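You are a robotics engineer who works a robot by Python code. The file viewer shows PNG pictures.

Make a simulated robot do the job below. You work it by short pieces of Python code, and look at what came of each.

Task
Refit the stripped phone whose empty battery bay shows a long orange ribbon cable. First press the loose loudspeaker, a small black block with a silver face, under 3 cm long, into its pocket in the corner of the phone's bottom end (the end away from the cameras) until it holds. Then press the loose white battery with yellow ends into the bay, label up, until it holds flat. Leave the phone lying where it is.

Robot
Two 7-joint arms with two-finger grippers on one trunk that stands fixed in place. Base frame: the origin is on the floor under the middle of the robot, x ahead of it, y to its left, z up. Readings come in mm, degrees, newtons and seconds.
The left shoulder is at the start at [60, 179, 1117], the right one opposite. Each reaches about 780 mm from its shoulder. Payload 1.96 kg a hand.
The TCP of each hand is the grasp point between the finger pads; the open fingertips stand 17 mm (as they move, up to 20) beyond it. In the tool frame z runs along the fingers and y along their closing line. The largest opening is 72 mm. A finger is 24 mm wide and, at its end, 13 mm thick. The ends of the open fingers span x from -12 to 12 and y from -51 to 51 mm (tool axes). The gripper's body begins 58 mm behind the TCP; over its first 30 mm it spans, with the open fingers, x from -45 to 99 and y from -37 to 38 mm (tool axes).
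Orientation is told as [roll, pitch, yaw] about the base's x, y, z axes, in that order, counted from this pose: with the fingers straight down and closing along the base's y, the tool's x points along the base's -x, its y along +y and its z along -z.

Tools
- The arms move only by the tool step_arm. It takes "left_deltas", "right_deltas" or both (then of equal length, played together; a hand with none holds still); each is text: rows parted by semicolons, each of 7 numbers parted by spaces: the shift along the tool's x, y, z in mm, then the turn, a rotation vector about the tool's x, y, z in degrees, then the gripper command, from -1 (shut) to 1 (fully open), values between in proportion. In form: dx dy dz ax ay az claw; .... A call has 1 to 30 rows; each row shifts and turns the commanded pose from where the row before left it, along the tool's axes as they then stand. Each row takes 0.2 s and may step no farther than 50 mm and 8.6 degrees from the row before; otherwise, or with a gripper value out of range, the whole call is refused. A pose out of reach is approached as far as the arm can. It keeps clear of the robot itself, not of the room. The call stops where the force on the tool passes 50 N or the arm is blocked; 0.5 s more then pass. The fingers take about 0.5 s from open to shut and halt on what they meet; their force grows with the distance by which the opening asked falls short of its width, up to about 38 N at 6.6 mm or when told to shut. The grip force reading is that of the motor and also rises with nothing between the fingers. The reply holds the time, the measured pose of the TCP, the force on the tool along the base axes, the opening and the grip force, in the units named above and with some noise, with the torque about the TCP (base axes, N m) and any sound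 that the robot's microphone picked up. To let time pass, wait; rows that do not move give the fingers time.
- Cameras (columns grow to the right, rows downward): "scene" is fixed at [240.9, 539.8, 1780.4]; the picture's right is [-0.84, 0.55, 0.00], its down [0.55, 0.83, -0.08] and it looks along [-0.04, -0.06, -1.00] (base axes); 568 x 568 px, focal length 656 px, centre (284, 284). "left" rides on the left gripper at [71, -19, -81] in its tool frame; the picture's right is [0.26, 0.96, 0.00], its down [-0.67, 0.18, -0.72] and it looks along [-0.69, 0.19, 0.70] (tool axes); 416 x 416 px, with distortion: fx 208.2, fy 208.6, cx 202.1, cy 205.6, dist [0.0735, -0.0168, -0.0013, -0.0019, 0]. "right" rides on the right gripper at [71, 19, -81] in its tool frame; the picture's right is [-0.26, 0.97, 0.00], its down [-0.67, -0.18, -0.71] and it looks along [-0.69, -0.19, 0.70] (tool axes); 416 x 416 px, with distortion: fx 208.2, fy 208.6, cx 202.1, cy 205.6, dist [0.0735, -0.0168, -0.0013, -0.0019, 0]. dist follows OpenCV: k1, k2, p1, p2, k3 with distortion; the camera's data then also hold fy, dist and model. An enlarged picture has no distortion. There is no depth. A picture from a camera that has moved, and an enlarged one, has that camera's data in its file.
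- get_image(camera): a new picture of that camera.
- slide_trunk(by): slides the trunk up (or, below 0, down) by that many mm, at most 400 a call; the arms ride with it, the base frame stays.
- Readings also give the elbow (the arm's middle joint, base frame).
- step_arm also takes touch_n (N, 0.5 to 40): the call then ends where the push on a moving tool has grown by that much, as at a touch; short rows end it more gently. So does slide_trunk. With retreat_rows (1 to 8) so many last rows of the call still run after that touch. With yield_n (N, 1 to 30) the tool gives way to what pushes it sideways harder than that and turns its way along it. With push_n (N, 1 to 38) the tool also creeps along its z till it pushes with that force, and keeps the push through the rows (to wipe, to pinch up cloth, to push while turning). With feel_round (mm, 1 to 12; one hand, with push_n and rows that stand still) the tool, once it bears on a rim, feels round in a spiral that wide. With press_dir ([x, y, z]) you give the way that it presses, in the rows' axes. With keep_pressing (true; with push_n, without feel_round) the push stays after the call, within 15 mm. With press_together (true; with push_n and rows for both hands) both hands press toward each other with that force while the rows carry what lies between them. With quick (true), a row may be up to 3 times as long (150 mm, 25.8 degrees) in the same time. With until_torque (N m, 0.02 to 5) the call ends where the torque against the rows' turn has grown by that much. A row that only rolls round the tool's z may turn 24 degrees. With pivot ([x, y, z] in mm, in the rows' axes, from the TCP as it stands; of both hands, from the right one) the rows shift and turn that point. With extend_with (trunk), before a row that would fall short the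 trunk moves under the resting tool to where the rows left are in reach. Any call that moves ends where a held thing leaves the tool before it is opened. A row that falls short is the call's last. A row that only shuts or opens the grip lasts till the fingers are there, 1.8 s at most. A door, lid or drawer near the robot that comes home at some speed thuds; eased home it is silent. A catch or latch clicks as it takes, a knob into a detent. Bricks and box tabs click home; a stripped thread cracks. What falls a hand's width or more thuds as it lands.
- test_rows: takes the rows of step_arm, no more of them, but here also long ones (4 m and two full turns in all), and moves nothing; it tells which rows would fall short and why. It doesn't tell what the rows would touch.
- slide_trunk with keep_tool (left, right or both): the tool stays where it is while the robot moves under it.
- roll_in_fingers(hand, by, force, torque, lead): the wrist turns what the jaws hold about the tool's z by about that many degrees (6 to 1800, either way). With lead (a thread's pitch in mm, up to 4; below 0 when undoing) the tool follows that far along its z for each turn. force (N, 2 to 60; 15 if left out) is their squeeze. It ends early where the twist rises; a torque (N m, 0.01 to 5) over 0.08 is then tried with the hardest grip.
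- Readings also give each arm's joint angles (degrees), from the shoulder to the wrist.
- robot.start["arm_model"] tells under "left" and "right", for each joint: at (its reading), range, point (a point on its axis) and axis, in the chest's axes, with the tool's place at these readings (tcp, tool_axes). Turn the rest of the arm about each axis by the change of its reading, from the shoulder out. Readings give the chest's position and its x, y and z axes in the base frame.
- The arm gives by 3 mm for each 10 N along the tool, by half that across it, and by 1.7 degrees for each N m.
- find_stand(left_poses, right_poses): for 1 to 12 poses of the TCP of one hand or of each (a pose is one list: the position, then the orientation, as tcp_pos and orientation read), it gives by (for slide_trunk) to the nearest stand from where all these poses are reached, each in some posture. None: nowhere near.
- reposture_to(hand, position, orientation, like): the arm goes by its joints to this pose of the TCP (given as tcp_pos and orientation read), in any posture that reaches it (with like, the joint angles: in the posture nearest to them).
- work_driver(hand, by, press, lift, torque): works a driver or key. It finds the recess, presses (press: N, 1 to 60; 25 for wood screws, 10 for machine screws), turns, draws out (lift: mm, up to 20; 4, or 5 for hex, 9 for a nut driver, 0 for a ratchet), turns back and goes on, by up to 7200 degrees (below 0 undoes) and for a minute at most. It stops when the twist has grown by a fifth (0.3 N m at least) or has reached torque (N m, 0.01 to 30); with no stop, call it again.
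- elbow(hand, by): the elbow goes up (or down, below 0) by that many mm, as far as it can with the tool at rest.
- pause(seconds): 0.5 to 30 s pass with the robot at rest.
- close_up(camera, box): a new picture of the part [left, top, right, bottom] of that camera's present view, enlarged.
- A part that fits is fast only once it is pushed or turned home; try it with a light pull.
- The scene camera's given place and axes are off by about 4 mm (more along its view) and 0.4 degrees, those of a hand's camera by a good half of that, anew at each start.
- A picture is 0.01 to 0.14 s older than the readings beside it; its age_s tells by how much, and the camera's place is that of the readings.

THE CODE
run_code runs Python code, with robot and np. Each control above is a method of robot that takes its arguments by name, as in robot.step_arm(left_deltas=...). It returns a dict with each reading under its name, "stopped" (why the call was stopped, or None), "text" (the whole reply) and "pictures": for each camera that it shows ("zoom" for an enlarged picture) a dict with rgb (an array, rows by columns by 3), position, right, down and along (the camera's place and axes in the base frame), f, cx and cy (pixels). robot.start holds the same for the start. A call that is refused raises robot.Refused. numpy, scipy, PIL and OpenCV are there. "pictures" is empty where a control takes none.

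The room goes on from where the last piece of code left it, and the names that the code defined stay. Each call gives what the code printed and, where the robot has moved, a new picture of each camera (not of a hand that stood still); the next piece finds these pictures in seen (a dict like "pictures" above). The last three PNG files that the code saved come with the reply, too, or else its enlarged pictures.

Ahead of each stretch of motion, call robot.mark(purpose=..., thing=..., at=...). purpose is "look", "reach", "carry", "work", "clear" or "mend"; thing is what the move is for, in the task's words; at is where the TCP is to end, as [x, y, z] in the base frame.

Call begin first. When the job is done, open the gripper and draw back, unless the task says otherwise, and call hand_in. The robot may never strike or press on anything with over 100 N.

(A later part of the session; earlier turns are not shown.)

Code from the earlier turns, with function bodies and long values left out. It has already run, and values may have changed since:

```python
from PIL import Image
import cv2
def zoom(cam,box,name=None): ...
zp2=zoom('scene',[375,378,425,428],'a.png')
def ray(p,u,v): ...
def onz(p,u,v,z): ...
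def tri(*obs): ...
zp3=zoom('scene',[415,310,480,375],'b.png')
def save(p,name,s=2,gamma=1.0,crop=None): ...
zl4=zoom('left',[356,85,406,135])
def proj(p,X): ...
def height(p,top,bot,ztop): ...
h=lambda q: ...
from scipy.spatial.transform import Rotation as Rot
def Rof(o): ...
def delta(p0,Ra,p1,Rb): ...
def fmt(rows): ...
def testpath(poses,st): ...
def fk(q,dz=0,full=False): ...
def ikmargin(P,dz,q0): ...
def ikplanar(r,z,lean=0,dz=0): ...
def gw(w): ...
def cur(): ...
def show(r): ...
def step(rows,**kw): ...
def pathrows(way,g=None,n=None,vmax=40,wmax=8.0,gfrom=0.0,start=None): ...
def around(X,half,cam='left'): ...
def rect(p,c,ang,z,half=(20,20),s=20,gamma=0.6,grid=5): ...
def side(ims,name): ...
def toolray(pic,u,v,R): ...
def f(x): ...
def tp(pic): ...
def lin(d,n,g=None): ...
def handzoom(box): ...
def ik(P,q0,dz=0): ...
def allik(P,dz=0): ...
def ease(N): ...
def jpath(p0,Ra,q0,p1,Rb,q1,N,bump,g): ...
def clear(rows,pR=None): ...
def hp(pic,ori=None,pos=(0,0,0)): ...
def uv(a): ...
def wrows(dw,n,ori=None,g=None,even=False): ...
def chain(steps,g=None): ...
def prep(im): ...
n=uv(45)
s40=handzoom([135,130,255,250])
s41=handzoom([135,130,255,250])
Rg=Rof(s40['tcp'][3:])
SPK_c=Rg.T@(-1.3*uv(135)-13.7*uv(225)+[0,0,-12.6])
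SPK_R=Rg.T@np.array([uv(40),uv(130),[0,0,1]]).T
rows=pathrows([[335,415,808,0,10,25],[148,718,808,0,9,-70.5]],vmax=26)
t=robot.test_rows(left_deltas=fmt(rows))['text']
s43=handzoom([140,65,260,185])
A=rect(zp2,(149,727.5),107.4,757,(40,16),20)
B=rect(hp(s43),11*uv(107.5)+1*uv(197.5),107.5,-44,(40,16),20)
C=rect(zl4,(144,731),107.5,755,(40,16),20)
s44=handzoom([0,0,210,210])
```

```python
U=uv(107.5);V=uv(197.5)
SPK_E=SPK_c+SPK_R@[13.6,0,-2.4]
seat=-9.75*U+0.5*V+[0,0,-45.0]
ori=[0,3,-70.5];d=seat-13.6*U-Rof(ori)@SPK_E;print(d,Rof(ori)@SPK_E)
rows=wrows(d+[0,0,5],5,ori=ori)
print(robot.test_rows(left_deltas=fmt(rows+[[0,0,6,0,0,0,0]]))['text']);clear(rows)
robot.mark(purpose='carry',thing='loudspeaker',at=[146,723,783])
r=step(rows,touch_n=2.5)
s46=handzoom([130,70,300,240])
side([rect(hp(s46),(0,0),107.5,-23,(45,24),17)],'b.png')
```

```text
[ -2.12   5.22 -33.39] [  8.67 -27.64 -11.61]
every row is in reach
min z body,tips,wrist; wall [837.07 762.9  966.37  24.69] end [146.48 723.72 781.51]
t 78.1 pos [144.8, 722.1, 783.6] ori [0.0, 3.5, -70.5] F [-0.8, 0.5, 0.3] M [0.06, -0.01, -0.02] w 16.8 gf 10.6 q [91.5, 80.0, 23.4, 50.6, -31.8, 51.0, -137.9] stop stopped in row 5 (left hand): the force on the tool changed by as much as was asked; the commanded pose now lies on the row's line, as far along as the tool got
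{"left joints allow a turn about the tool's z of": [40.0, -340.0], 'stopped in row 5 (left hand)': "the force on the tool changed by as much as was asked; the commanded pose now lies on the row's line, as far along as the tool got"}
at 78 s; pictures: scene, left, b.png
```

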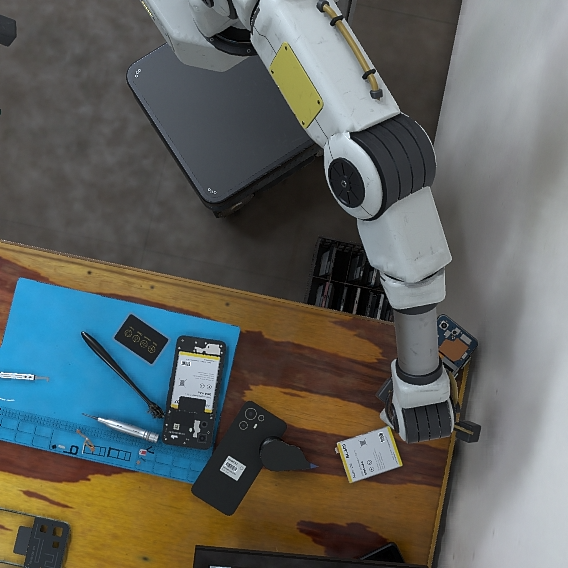

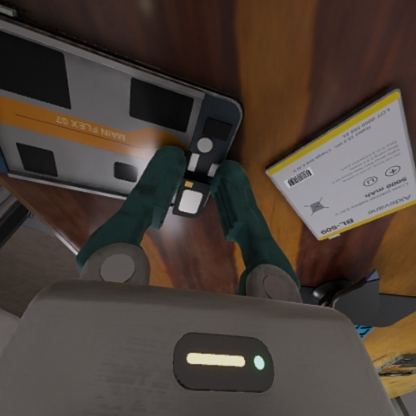

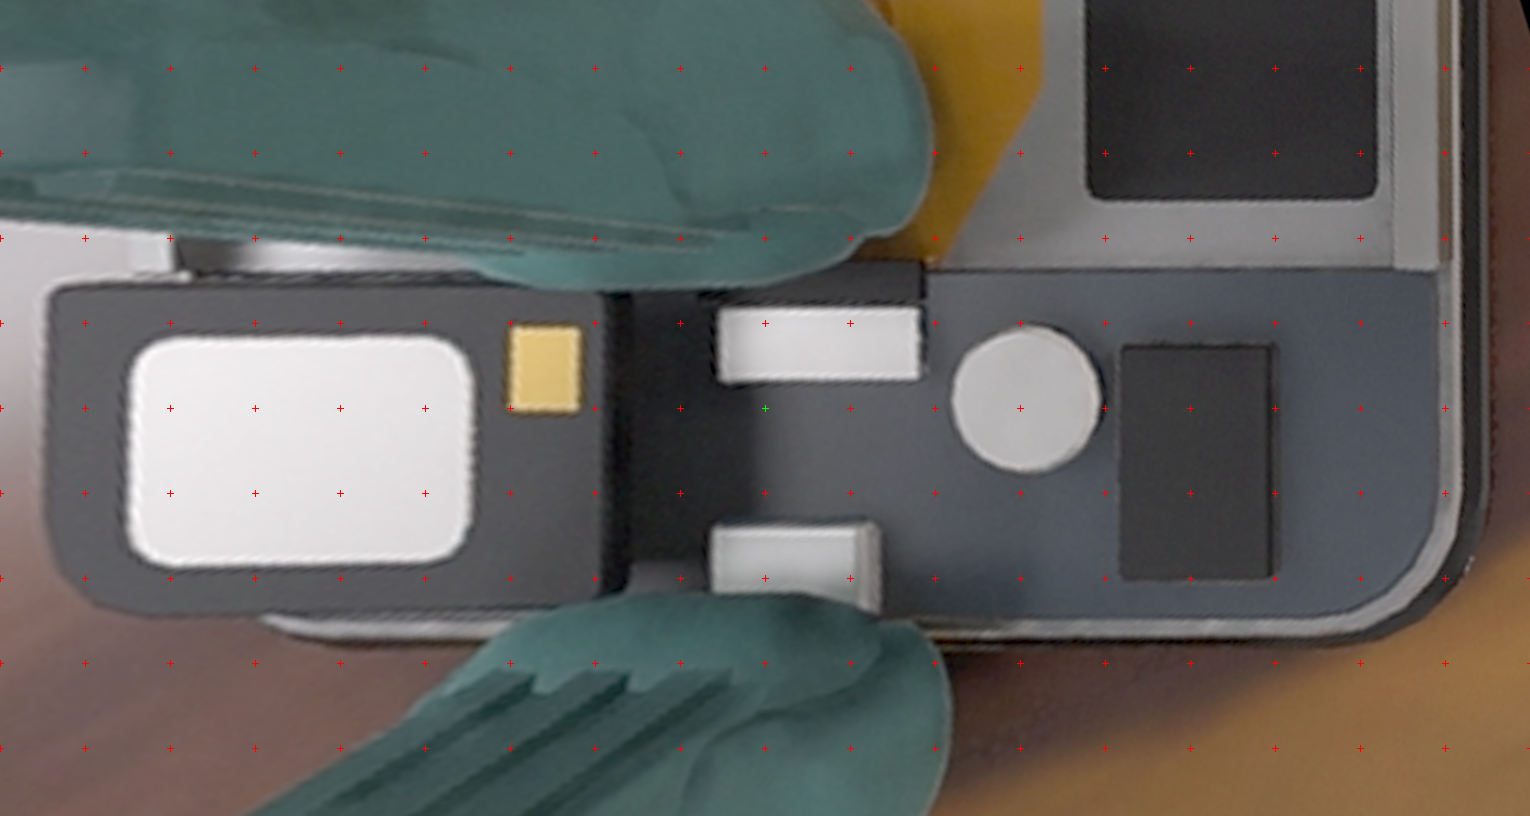

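```python
seat=-15.35*U-1.2*V+[0,0,-18.4]
ori=[0,21.5,-70.5];d=seat-13.6*U-Rof(ori)@SPK_E;print(d,Rof(ori)@SPK_E)
p,R=cur()
rows=pathrows([list(p+d*0.3+[0,0,3])+[0,8,-70.5],list(p+d+[0,0,2.2])+ori],wmax=5)
r=step(rows,touch_n=4)
def spk_outline(Rt,z=0):
    a=np.radians(np.linspace(0,90,7));pts=[(-13.6,-8.55),(13.6,-8.55)]+[(7.8+5.8*np.cos(t),2.75+5.8*np.sin(t)) for t in a]+[(-13.6,8.55)]
    return np.array([Rt@(SPK_c+SPK_R@[x,y,z]) for x,y in pts])
def draw(im,P,c,ang,half,s,col):
    q=np.array([[(((x-np.r_[c[:2],0])@uv(ang))+half[0])*s,(half[1]-((x-np.r_[c[:2],0])@uv(ang+90)))*s] for x in P])
    cv2.polylines(im,[np.round(q*8).astype(np.int32)],True,col,1,cv2.LINE_AA,3)
def pocketview(z,name='b.png'):
    pic=handzoom([135,85,285,235]);q=hp(pic);Rt=Rof(pic['tcp'][3:]);im=rect(q,(0,0),107.5,z,(45,24),17)
    O=spk_outline(Rt);draw(im,spk_outline(Rt,-2.4),(0,0),107.5,(45,24),17,(0,255,0))
    o=q['position'];draw(im,o+(O-o)*((z-o[2])/(O[:,2]-o[2]))[:,None],(0,0),107.5,(45,24),17,(255,255,0))
    Image.fromarray(im).save(name);print('cam',o@U,o@V,o[2],'E',(Rt@SPK_E)@U,(Rt@SPK_E)@V,(Rt@SPK_E)[2],'c',(Rt@SPK_c)@V);return pic
s47=pocketview(-22.4)
```

```text
[ 2.91 -4.49  1.79] [  6.94 -22.76 -20.19]
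t 79.4 pos [148.5, 717.7, 787.1] ori [-0.2, 21.5, -70.5] F [-0.8, 0.3, -0.1] M [-0.02, 0.01, 0.0] w 16.8 gf 10.8 q [81.2, 68.1, 6.8, 73.6, -42.7, 25.4, -113.2] stop None
{"left joints allow a turn about the tool's z of": [70.0, -350.0]}
cam 35.738680091176924 18.17548641031059 101.44081249225641 E -23.791345623658795 0.26086700284941033 -20.18780922197603 c 0.23426492066620017
at 79 s; pictures: scene, left, b.png
```

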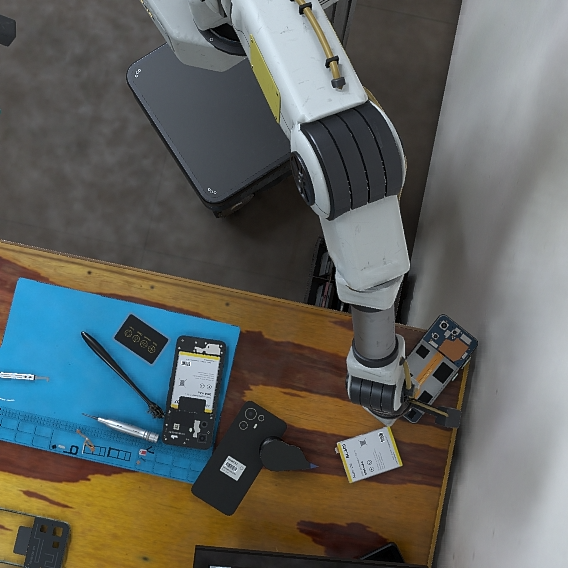

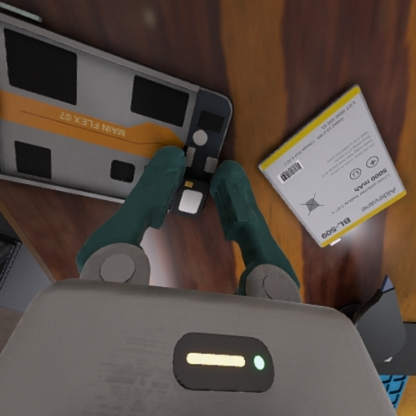

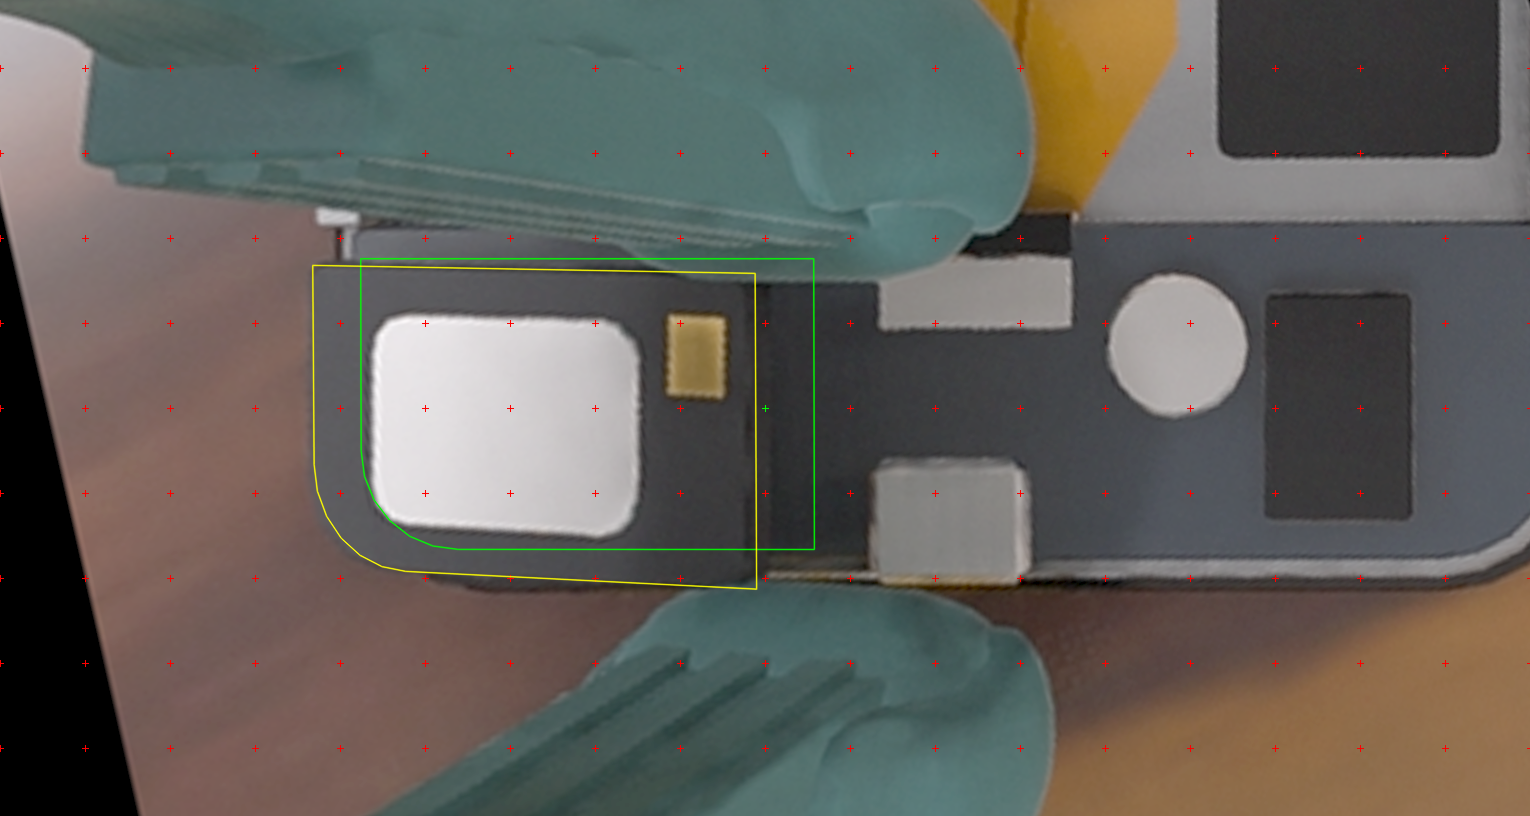

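```python
r=step(chain([(0.9*U+0.6*V-[0,0,0.5],[0,0,0.2])]+[([0,0,-0.5],[0,0,0])]*7),touch_n=1.8)
s48=pocketview(-20.3)
```

```text
t 81.3 pos [149.8, 719.4, 784.2] ori [-0.3, 21.4, -70.5] F [0.0, 0.2, 1.2] M [-0.04, -0.01, -0.04] w 16.8 gf 10.3 q [81.3, 69.0, 7.0, 72.5, -42.6, 25.7, -113.6] stop None
{"left joints allow a turn about the tool's z of": [70.0, -350.0]}
cam 35.90978099410063 18.03987384342624 101.40458855825509 E -23.827835748349877 0.2771810596228106 -20.144508769645164 c 0.2508541540563755
at 81 s; pictures: scene, left, b.png
```

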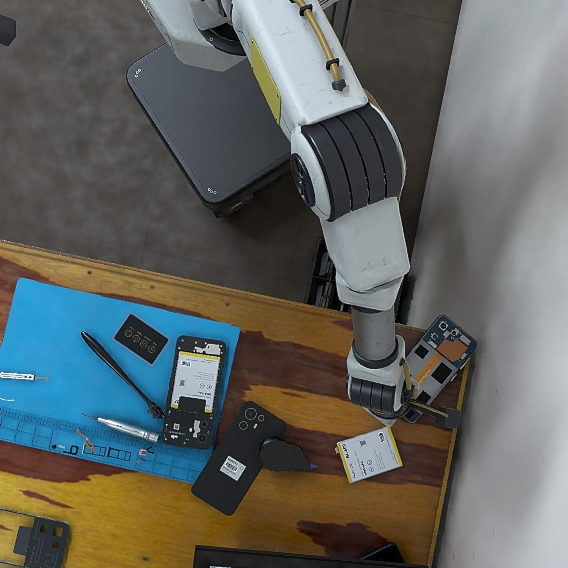

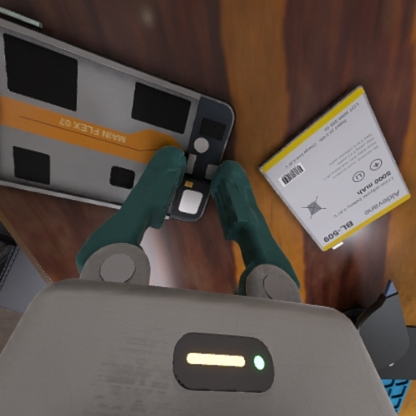

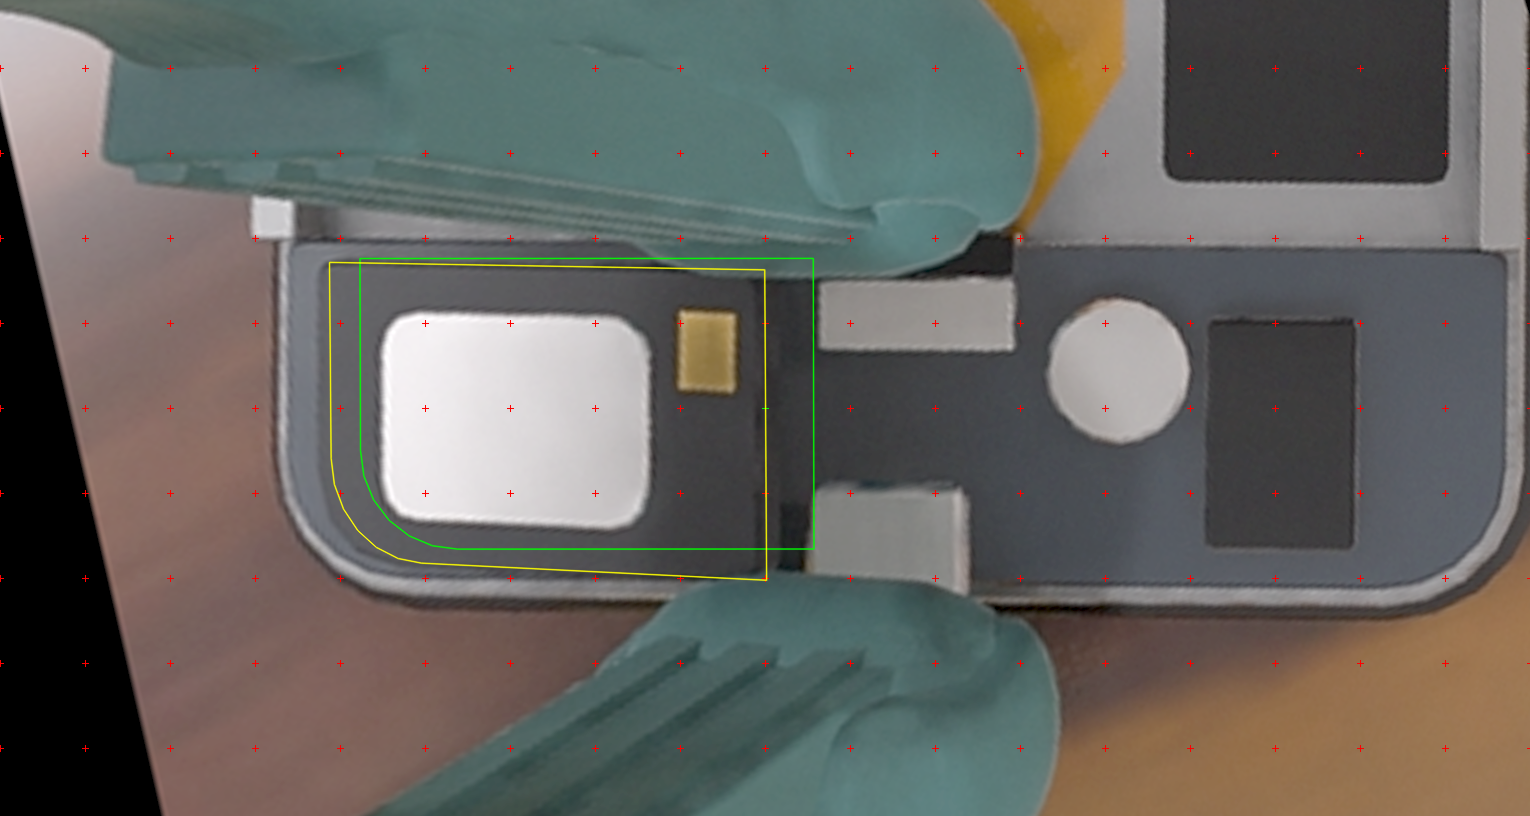

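```python
def phonecheck(name='a.png'):
    z=zoom('scene',[415,310,480,375])
    side([rect(x,(30,692),107.4,757,(42,42),10) for x in (zp3,z)],name);return z
zp4=phonecheck()
print(s47['position'],s48['position'])
```

```text
[118.7 745.1 886.6] [118.7 748.3 883.9]
at 81 s; pictures: a.png
```

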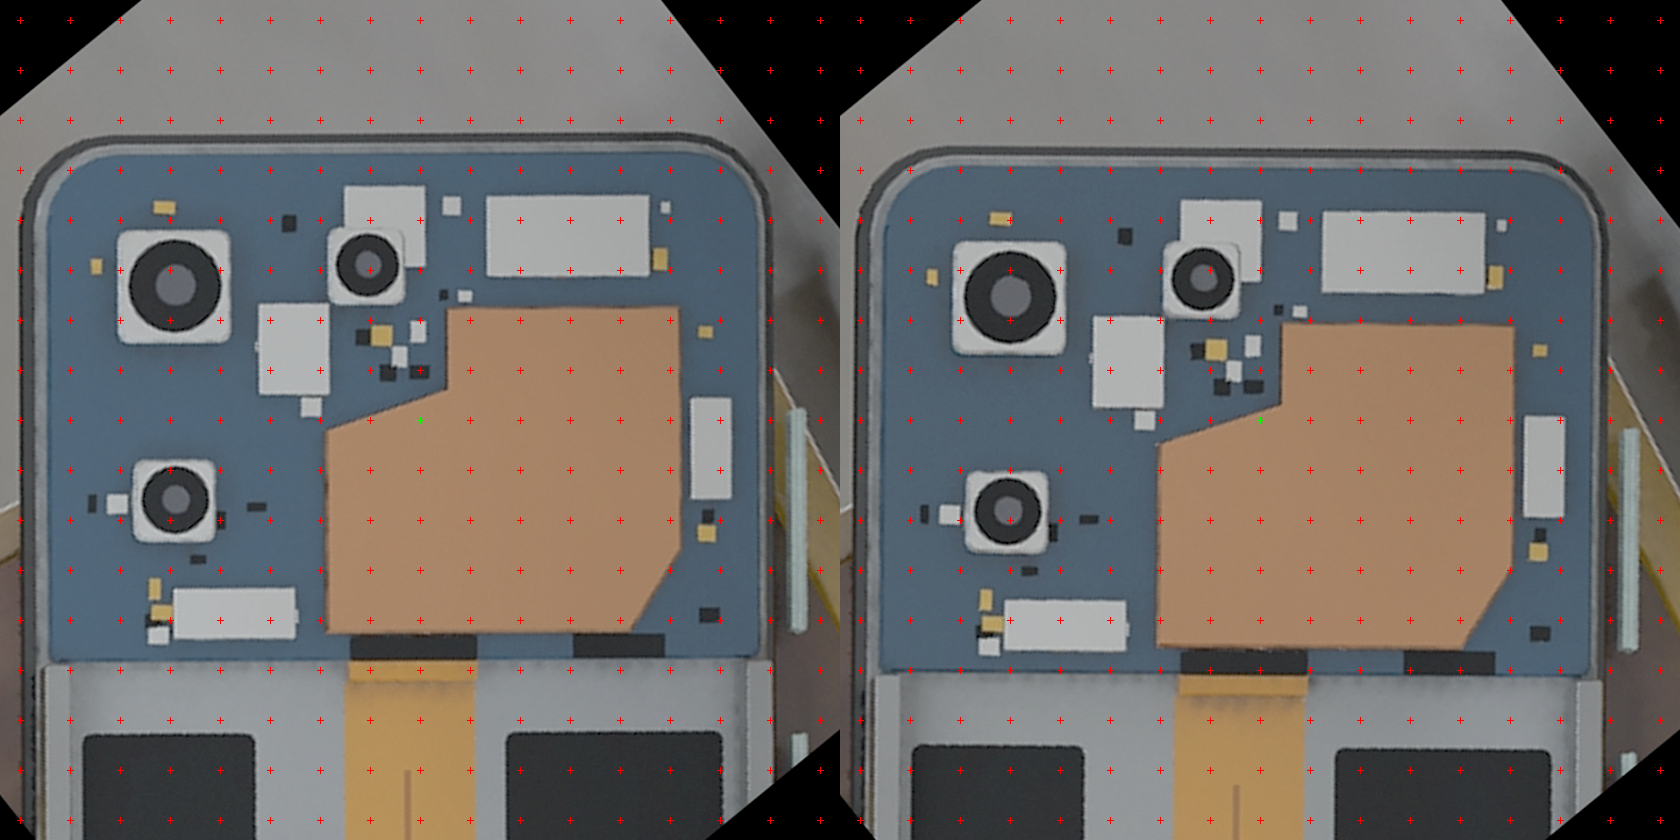

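```python
# the speaker pivoted about 2.3 deg in the grip
piv=SPK_c+SPK_R@[-11,0,-1];Rp=Rot.from_rotvec(SPK_R@[0,-2.3,0],degrees=True).as_matrix()
SPK_c=piv+Rp@(SPK_c-piv);SPK_R=Rp@SPK_R;SPK_E=SPK_c+SPK_R@[13.6,0,-2.4]
r=step(chain([([0,0,1.4],[0,0,0]),(-2.0*U-0.1*V,[0,0,-0.4]),([0,0,-0.3],[0,0,0])]))
s49=pocketview(-20.0)
```

```text
t 82.1 pos [150.1, 717.0, 783.4] ori [-0.3, 21.5, -70.5] F [-0.2, -0.3, 2.4] M [0.0, 0.03, 0.0] w 16.8 gf 11.0 q [80.9, 68.6, 6.6, 73.2, -42.7, 25.3, -112.9] stop None
{"left joints allow a turn about the tool's z of": [70.0, -350.0]}
cam 35.73284891789488 18.033695239177362 101.46816911835637 E -24.026723665903095 0.26637181953528116 -19.22515492064251 c 0.2464192728139389
at 82 s; pictures: scene, b.png
```

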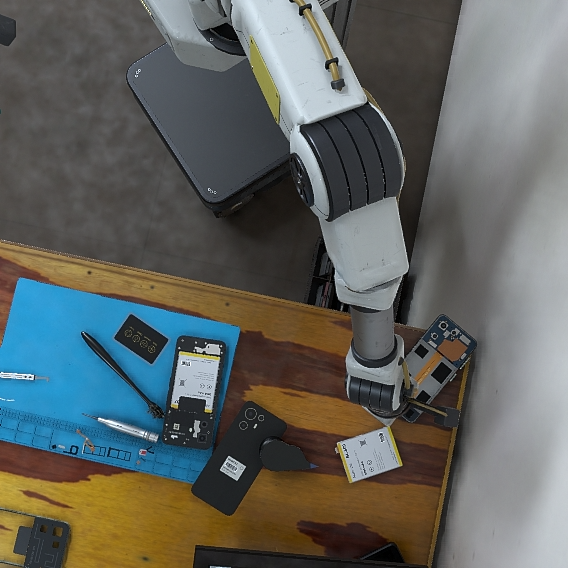

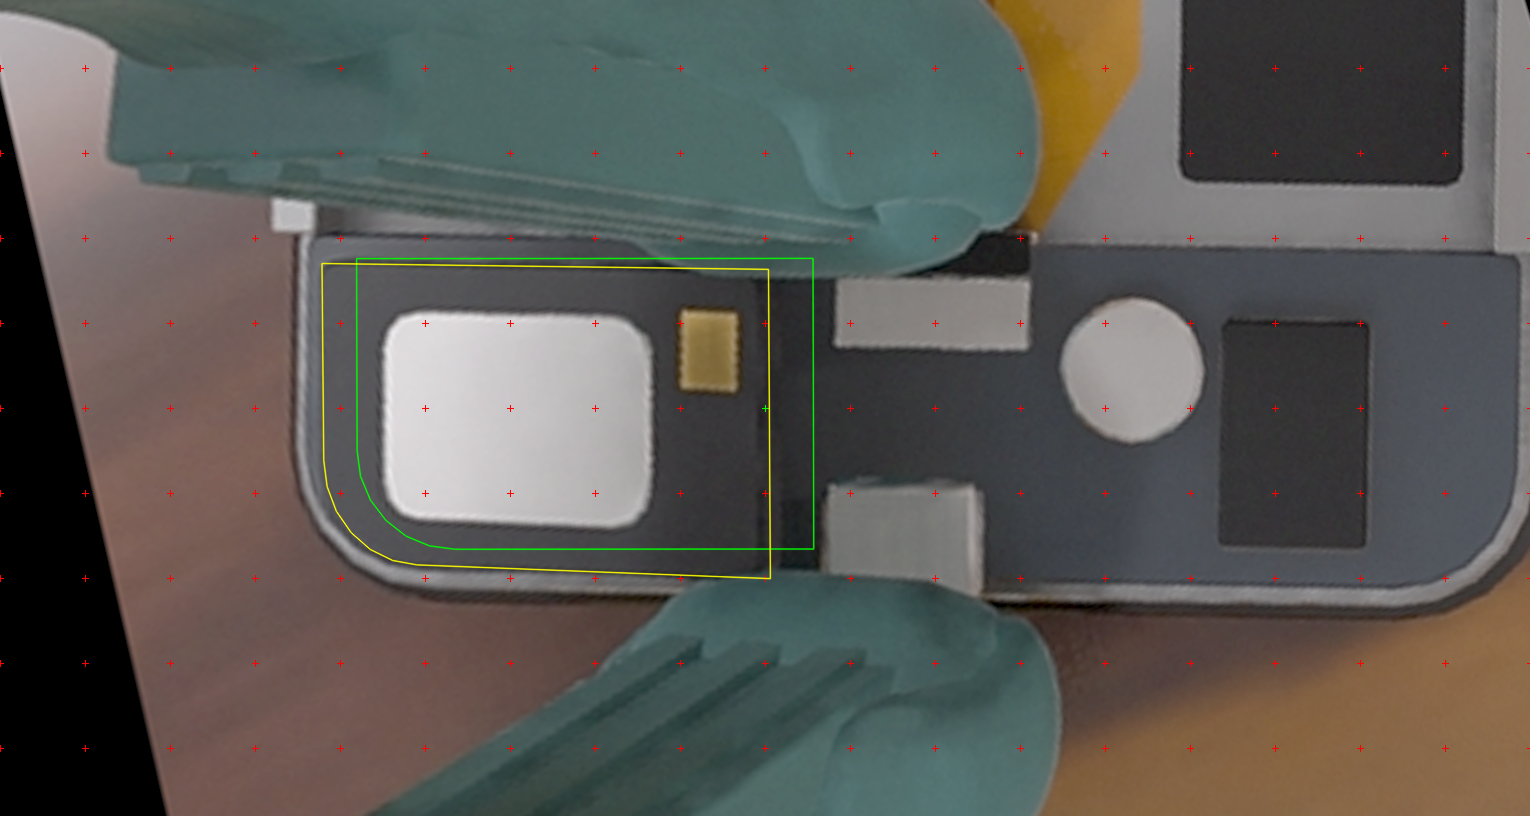

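```python
r=step(chain([([0,0,1.8],[0,0,0]),(-0.9*U+0.1*V,[0,0,-1.0])]))
s50=pocketview(-20.3)
```

```text
t 83.0 pos [149.1, 716.6, 784.5] ori [0.0, 21.7, -71.7] F [0.9, 0.2, 1.0] M [-0.02, -0.01, -0.04] w 16.8 gf 11.0 q [81.2, 68.0, 6.6, 74.4, -43.3, 24.1, -113.7] stop None
{"left joints allow a turn about the tool's z of": [70.0, -350.0]}
cam 35.775264757482994 17.701226142779444 101.51175806070043 E -23.94587052039984 0.7228520250017102 -19.314081799475026 c 0.4269233289402678
at 83 s; pictures: scene, b.png
```

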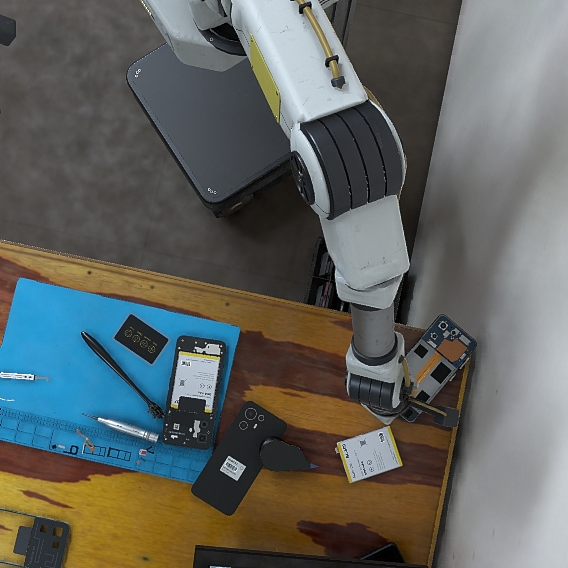

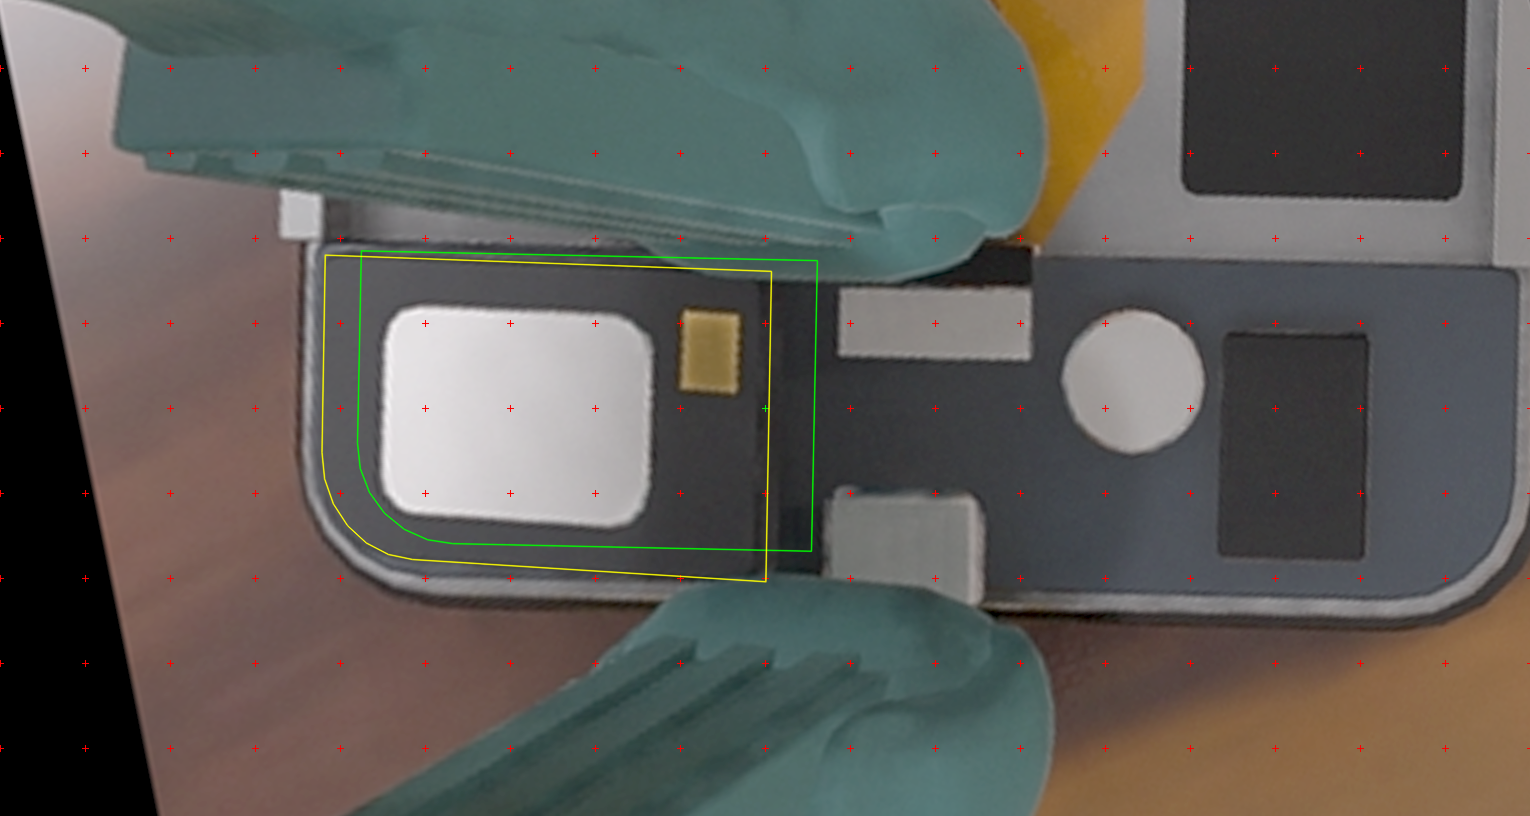

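```python
r=step(chain([(-1.4*U-0.75*V-[0,0,0.3],[0,0,0]),([0,0,0],[0,0,0])]))
s51=pocketview(-20.5)
```

```text
t 83.5 pos [151.4, 715.1, 784.4] ori [0.0, 21.7, -71.7] F [-1.0, 0.7, -0.7] M [0.0, -0.01, 0.0] w 16.8 gf 10.9 q [81.1, 68.0, 6.6, 74.3, -43.2, 24.2, -113.5] stop None
{"left joints allow a turn about the tool's z of": [70.0, -350.0]}
cam 35.775264757482994 17.701226142779444 101.51175806070043 E -23.94587052039984 0.7228520250017102 -19.314081799475026 c 0.4269233289402678
at 84 s; pictures: scene, b.png
```

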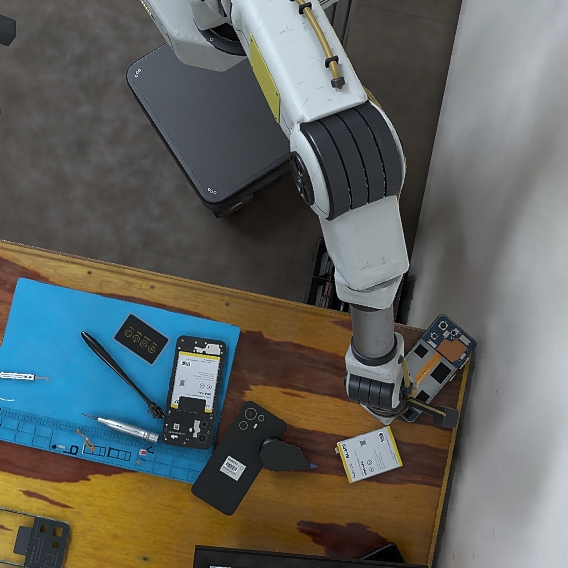

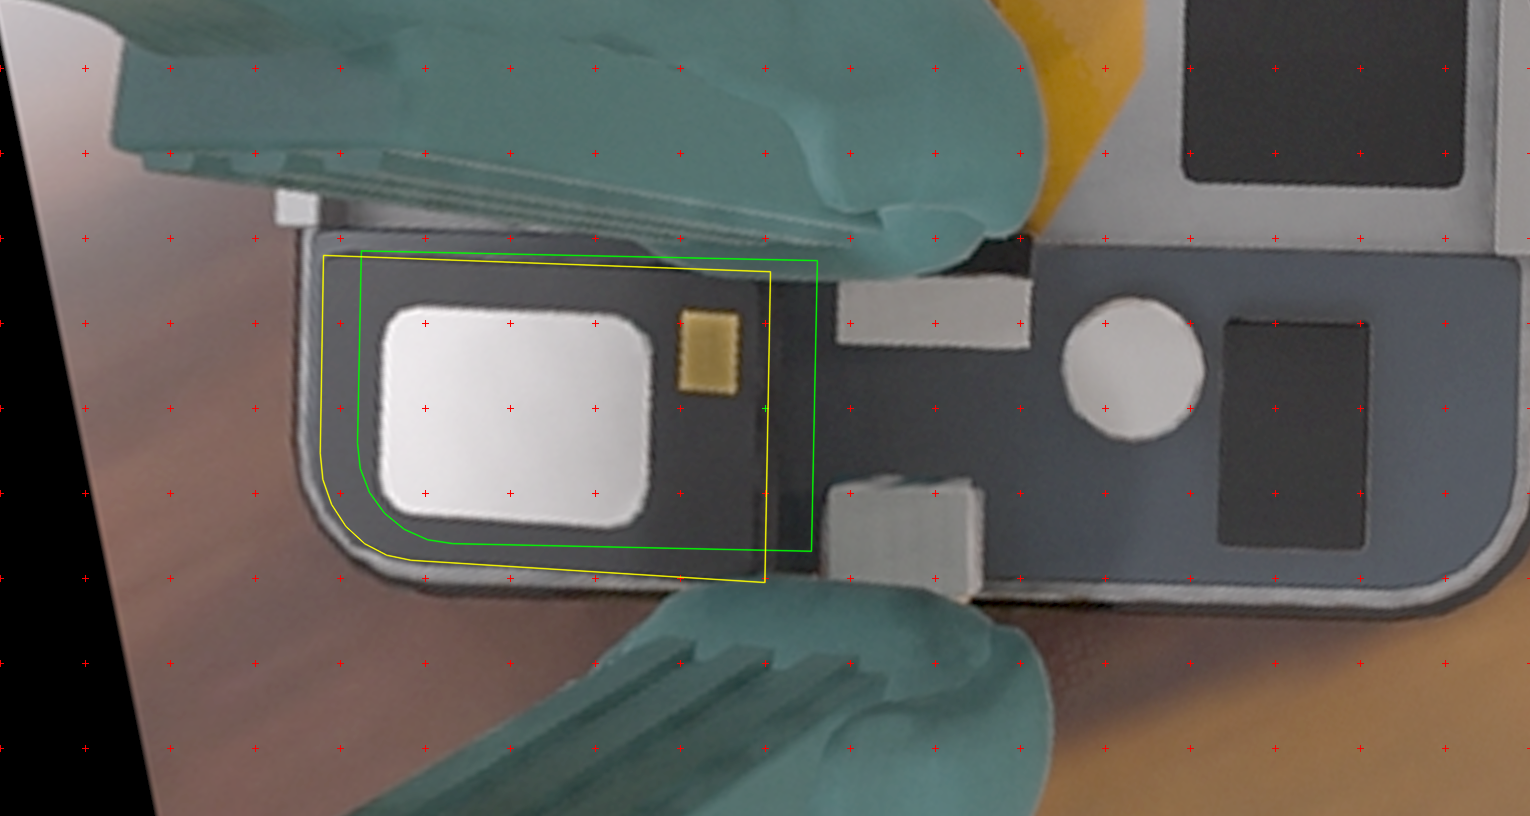

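```python
r=step(chain([(-1.3*U,[0,0,0]),([0,0,0],[0,0,0])]))
s52=pocketview(-20.5)
```

```text
t 84.0 pos [150.5, 713.9, 785.1] ori [0.0, 21.7, -71.7] F [-0.4, -0.6, 1.0] M [-0.03, 0.0, 0.03] w 16.8 gf 10.9 q [80.8, 67.5, 6.3, 75.3, -43.3, 23.7, -113.1] stop None
{"left joints allow a turn about the tool's z of": [70.0, -350.0]}
cam 35.775264757482994 17.701226142779444 101.51175806070043 E -23.94587052039984 0.7228520250017102 -19.314081799475026 c 0.4269233289402678
at 84 s; pictures: scene, b.png
```

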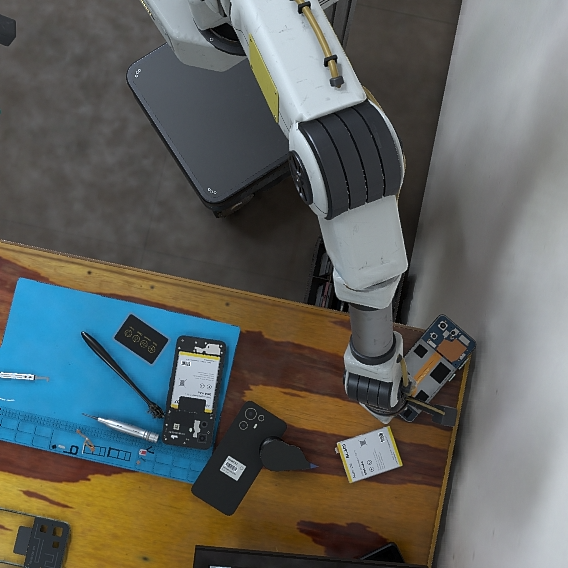

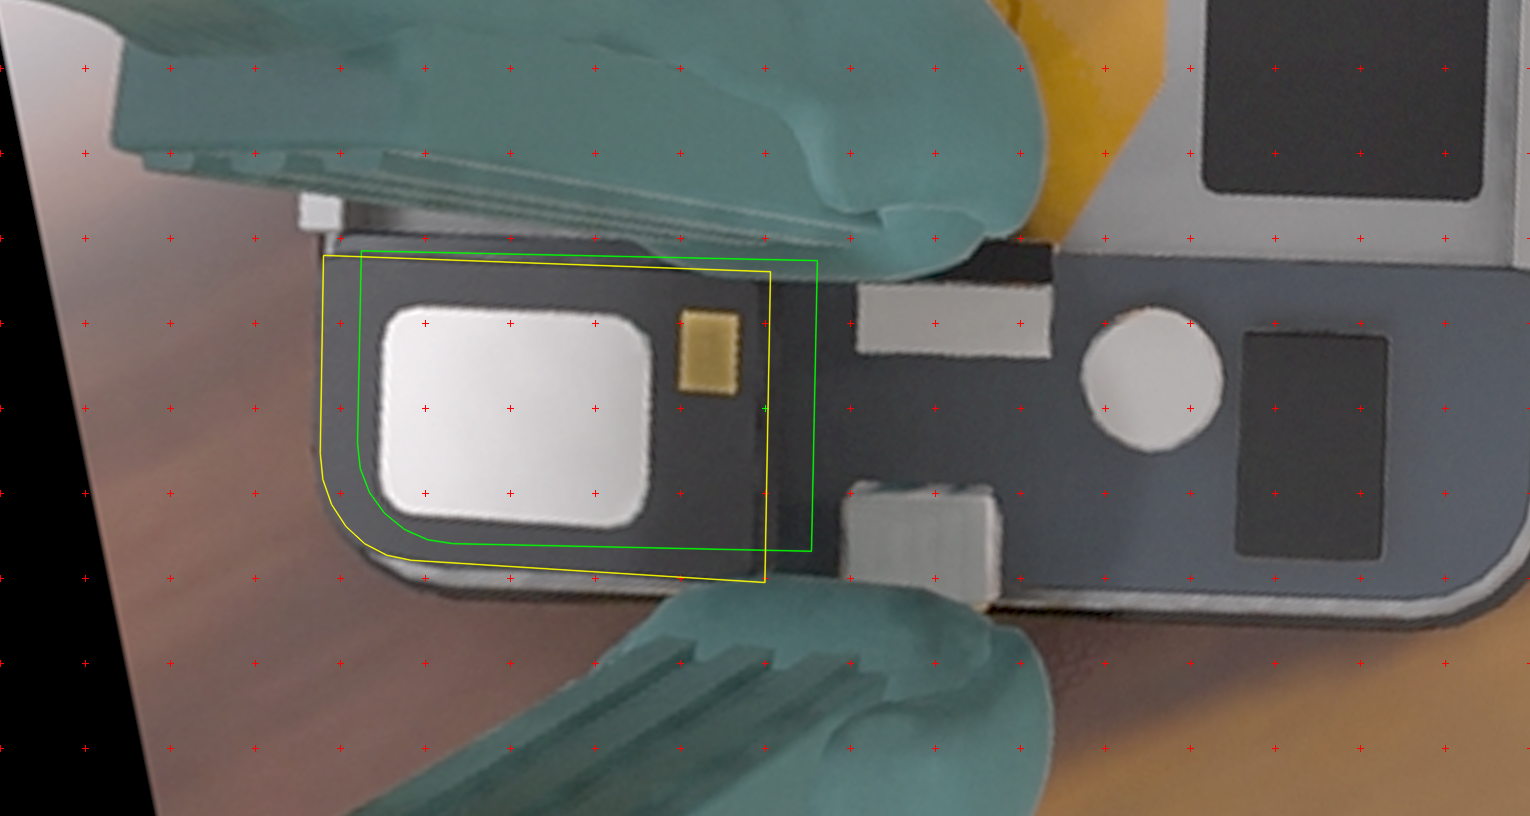

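```python
r=step(chain([([0,0,0.5],[0,0,0],gw(21)),([0,0,0],[0,0,0],gw(21)),([0,0,0],[0,0,0],gw(21)),([0,0,3],[0,0,0],gw(21))]))
s53=handzoom([135,85,285,235]);save(s53,'a.png',2,0.6)
side([rect(hp(s53),(0,0),106,-24.5,(45,24),17)],'b.png')
```

```text
t 85.6 pos [150.4, 712.5, 788.2] ori [0.0, 21.7, -71.7] F [0.3, -0.5, -0.2] M [-0.03, -0.01, -0.02] w 20.8 gf 0.1 q [80.9, 66.9, 6.4, 75.8, -43.3, 23.9, -113.2] stop None
{"left joints allow a turn about the tool's z of": [70.0, -350.0]}
at 86 s; pictures: scene, left, a.png, b.png
```

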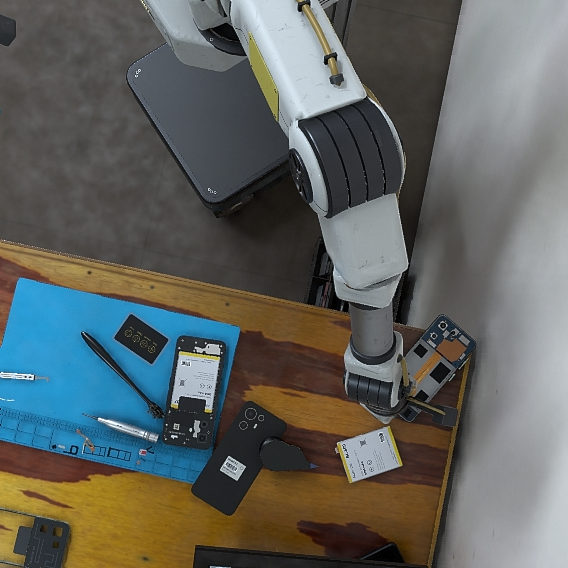

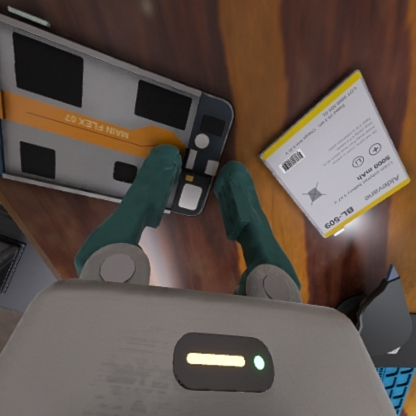

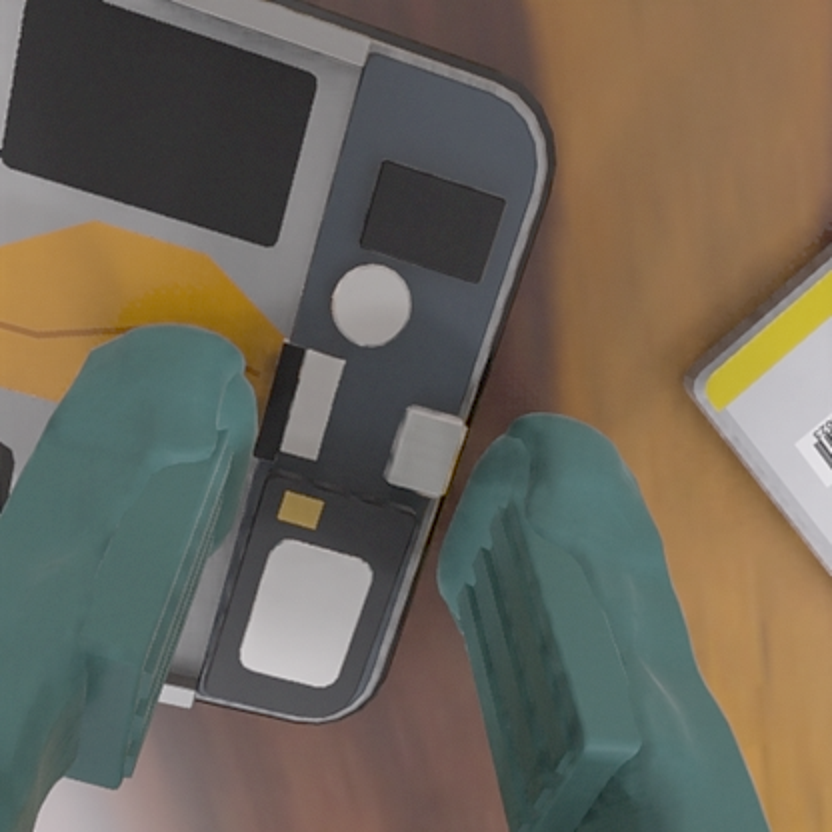

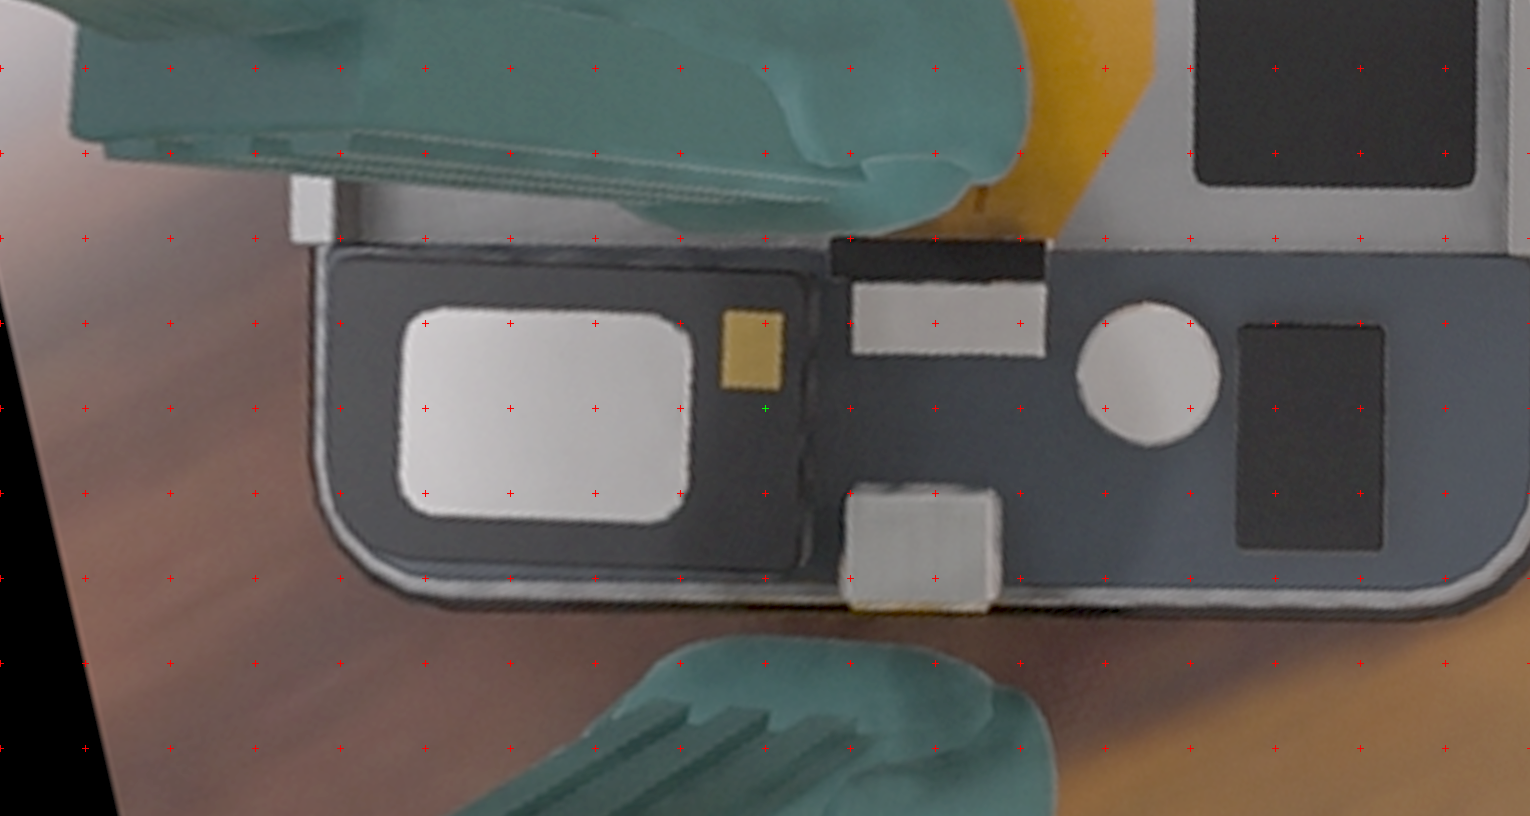

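```python
p,R=cur();U=uv(105.6);V=uv(195.6)
c=p-10.7*U+[0,0,-22.1];print(c)
robot.mark(purpose='work',thing='loudspeaker',at=[153,703,782])
rows=pathrows([list(c+7*U+[0,0,29])+[0,17,-58],list(c+[0,0,23])+[0,0,15.6]],g=-1,gfrom=0.1)
t=robot.test_rows(left_deltas=fmt(rows))['text'];print(t,len(rows));clear(rows)
r=step(rows)
s54=handzoom([130,75,290,235]);save(s54,'a.png',2,0.6)
side([rect(hp(s54),(0,0),105.6,-23,(30,24),17)],'b.png')
```

```text
[153.28 702.19 766.1 ]
every row is in reach 13
min z body,tips,wrist; wall [827.75 768.52 945.63  46.22] end [153.28 702.19 789.1 ]
t 88.5 pos [155.2, 702.4, 788.1] ori [-0.3, -0.1, 15.7] F [0.2, 0.3, 0.0] M [0.02, -0.02, 0.03] w 0.2 gf 36.1 q [83.8, 75.0, 7.7, 55.3, -9.4, 50.2, -60.1] stop None
{"left joints allow a turn about the tool's z of": [120.0, -250.0]}
at 88 s; pictures: scene, left, a.png, b.png
```

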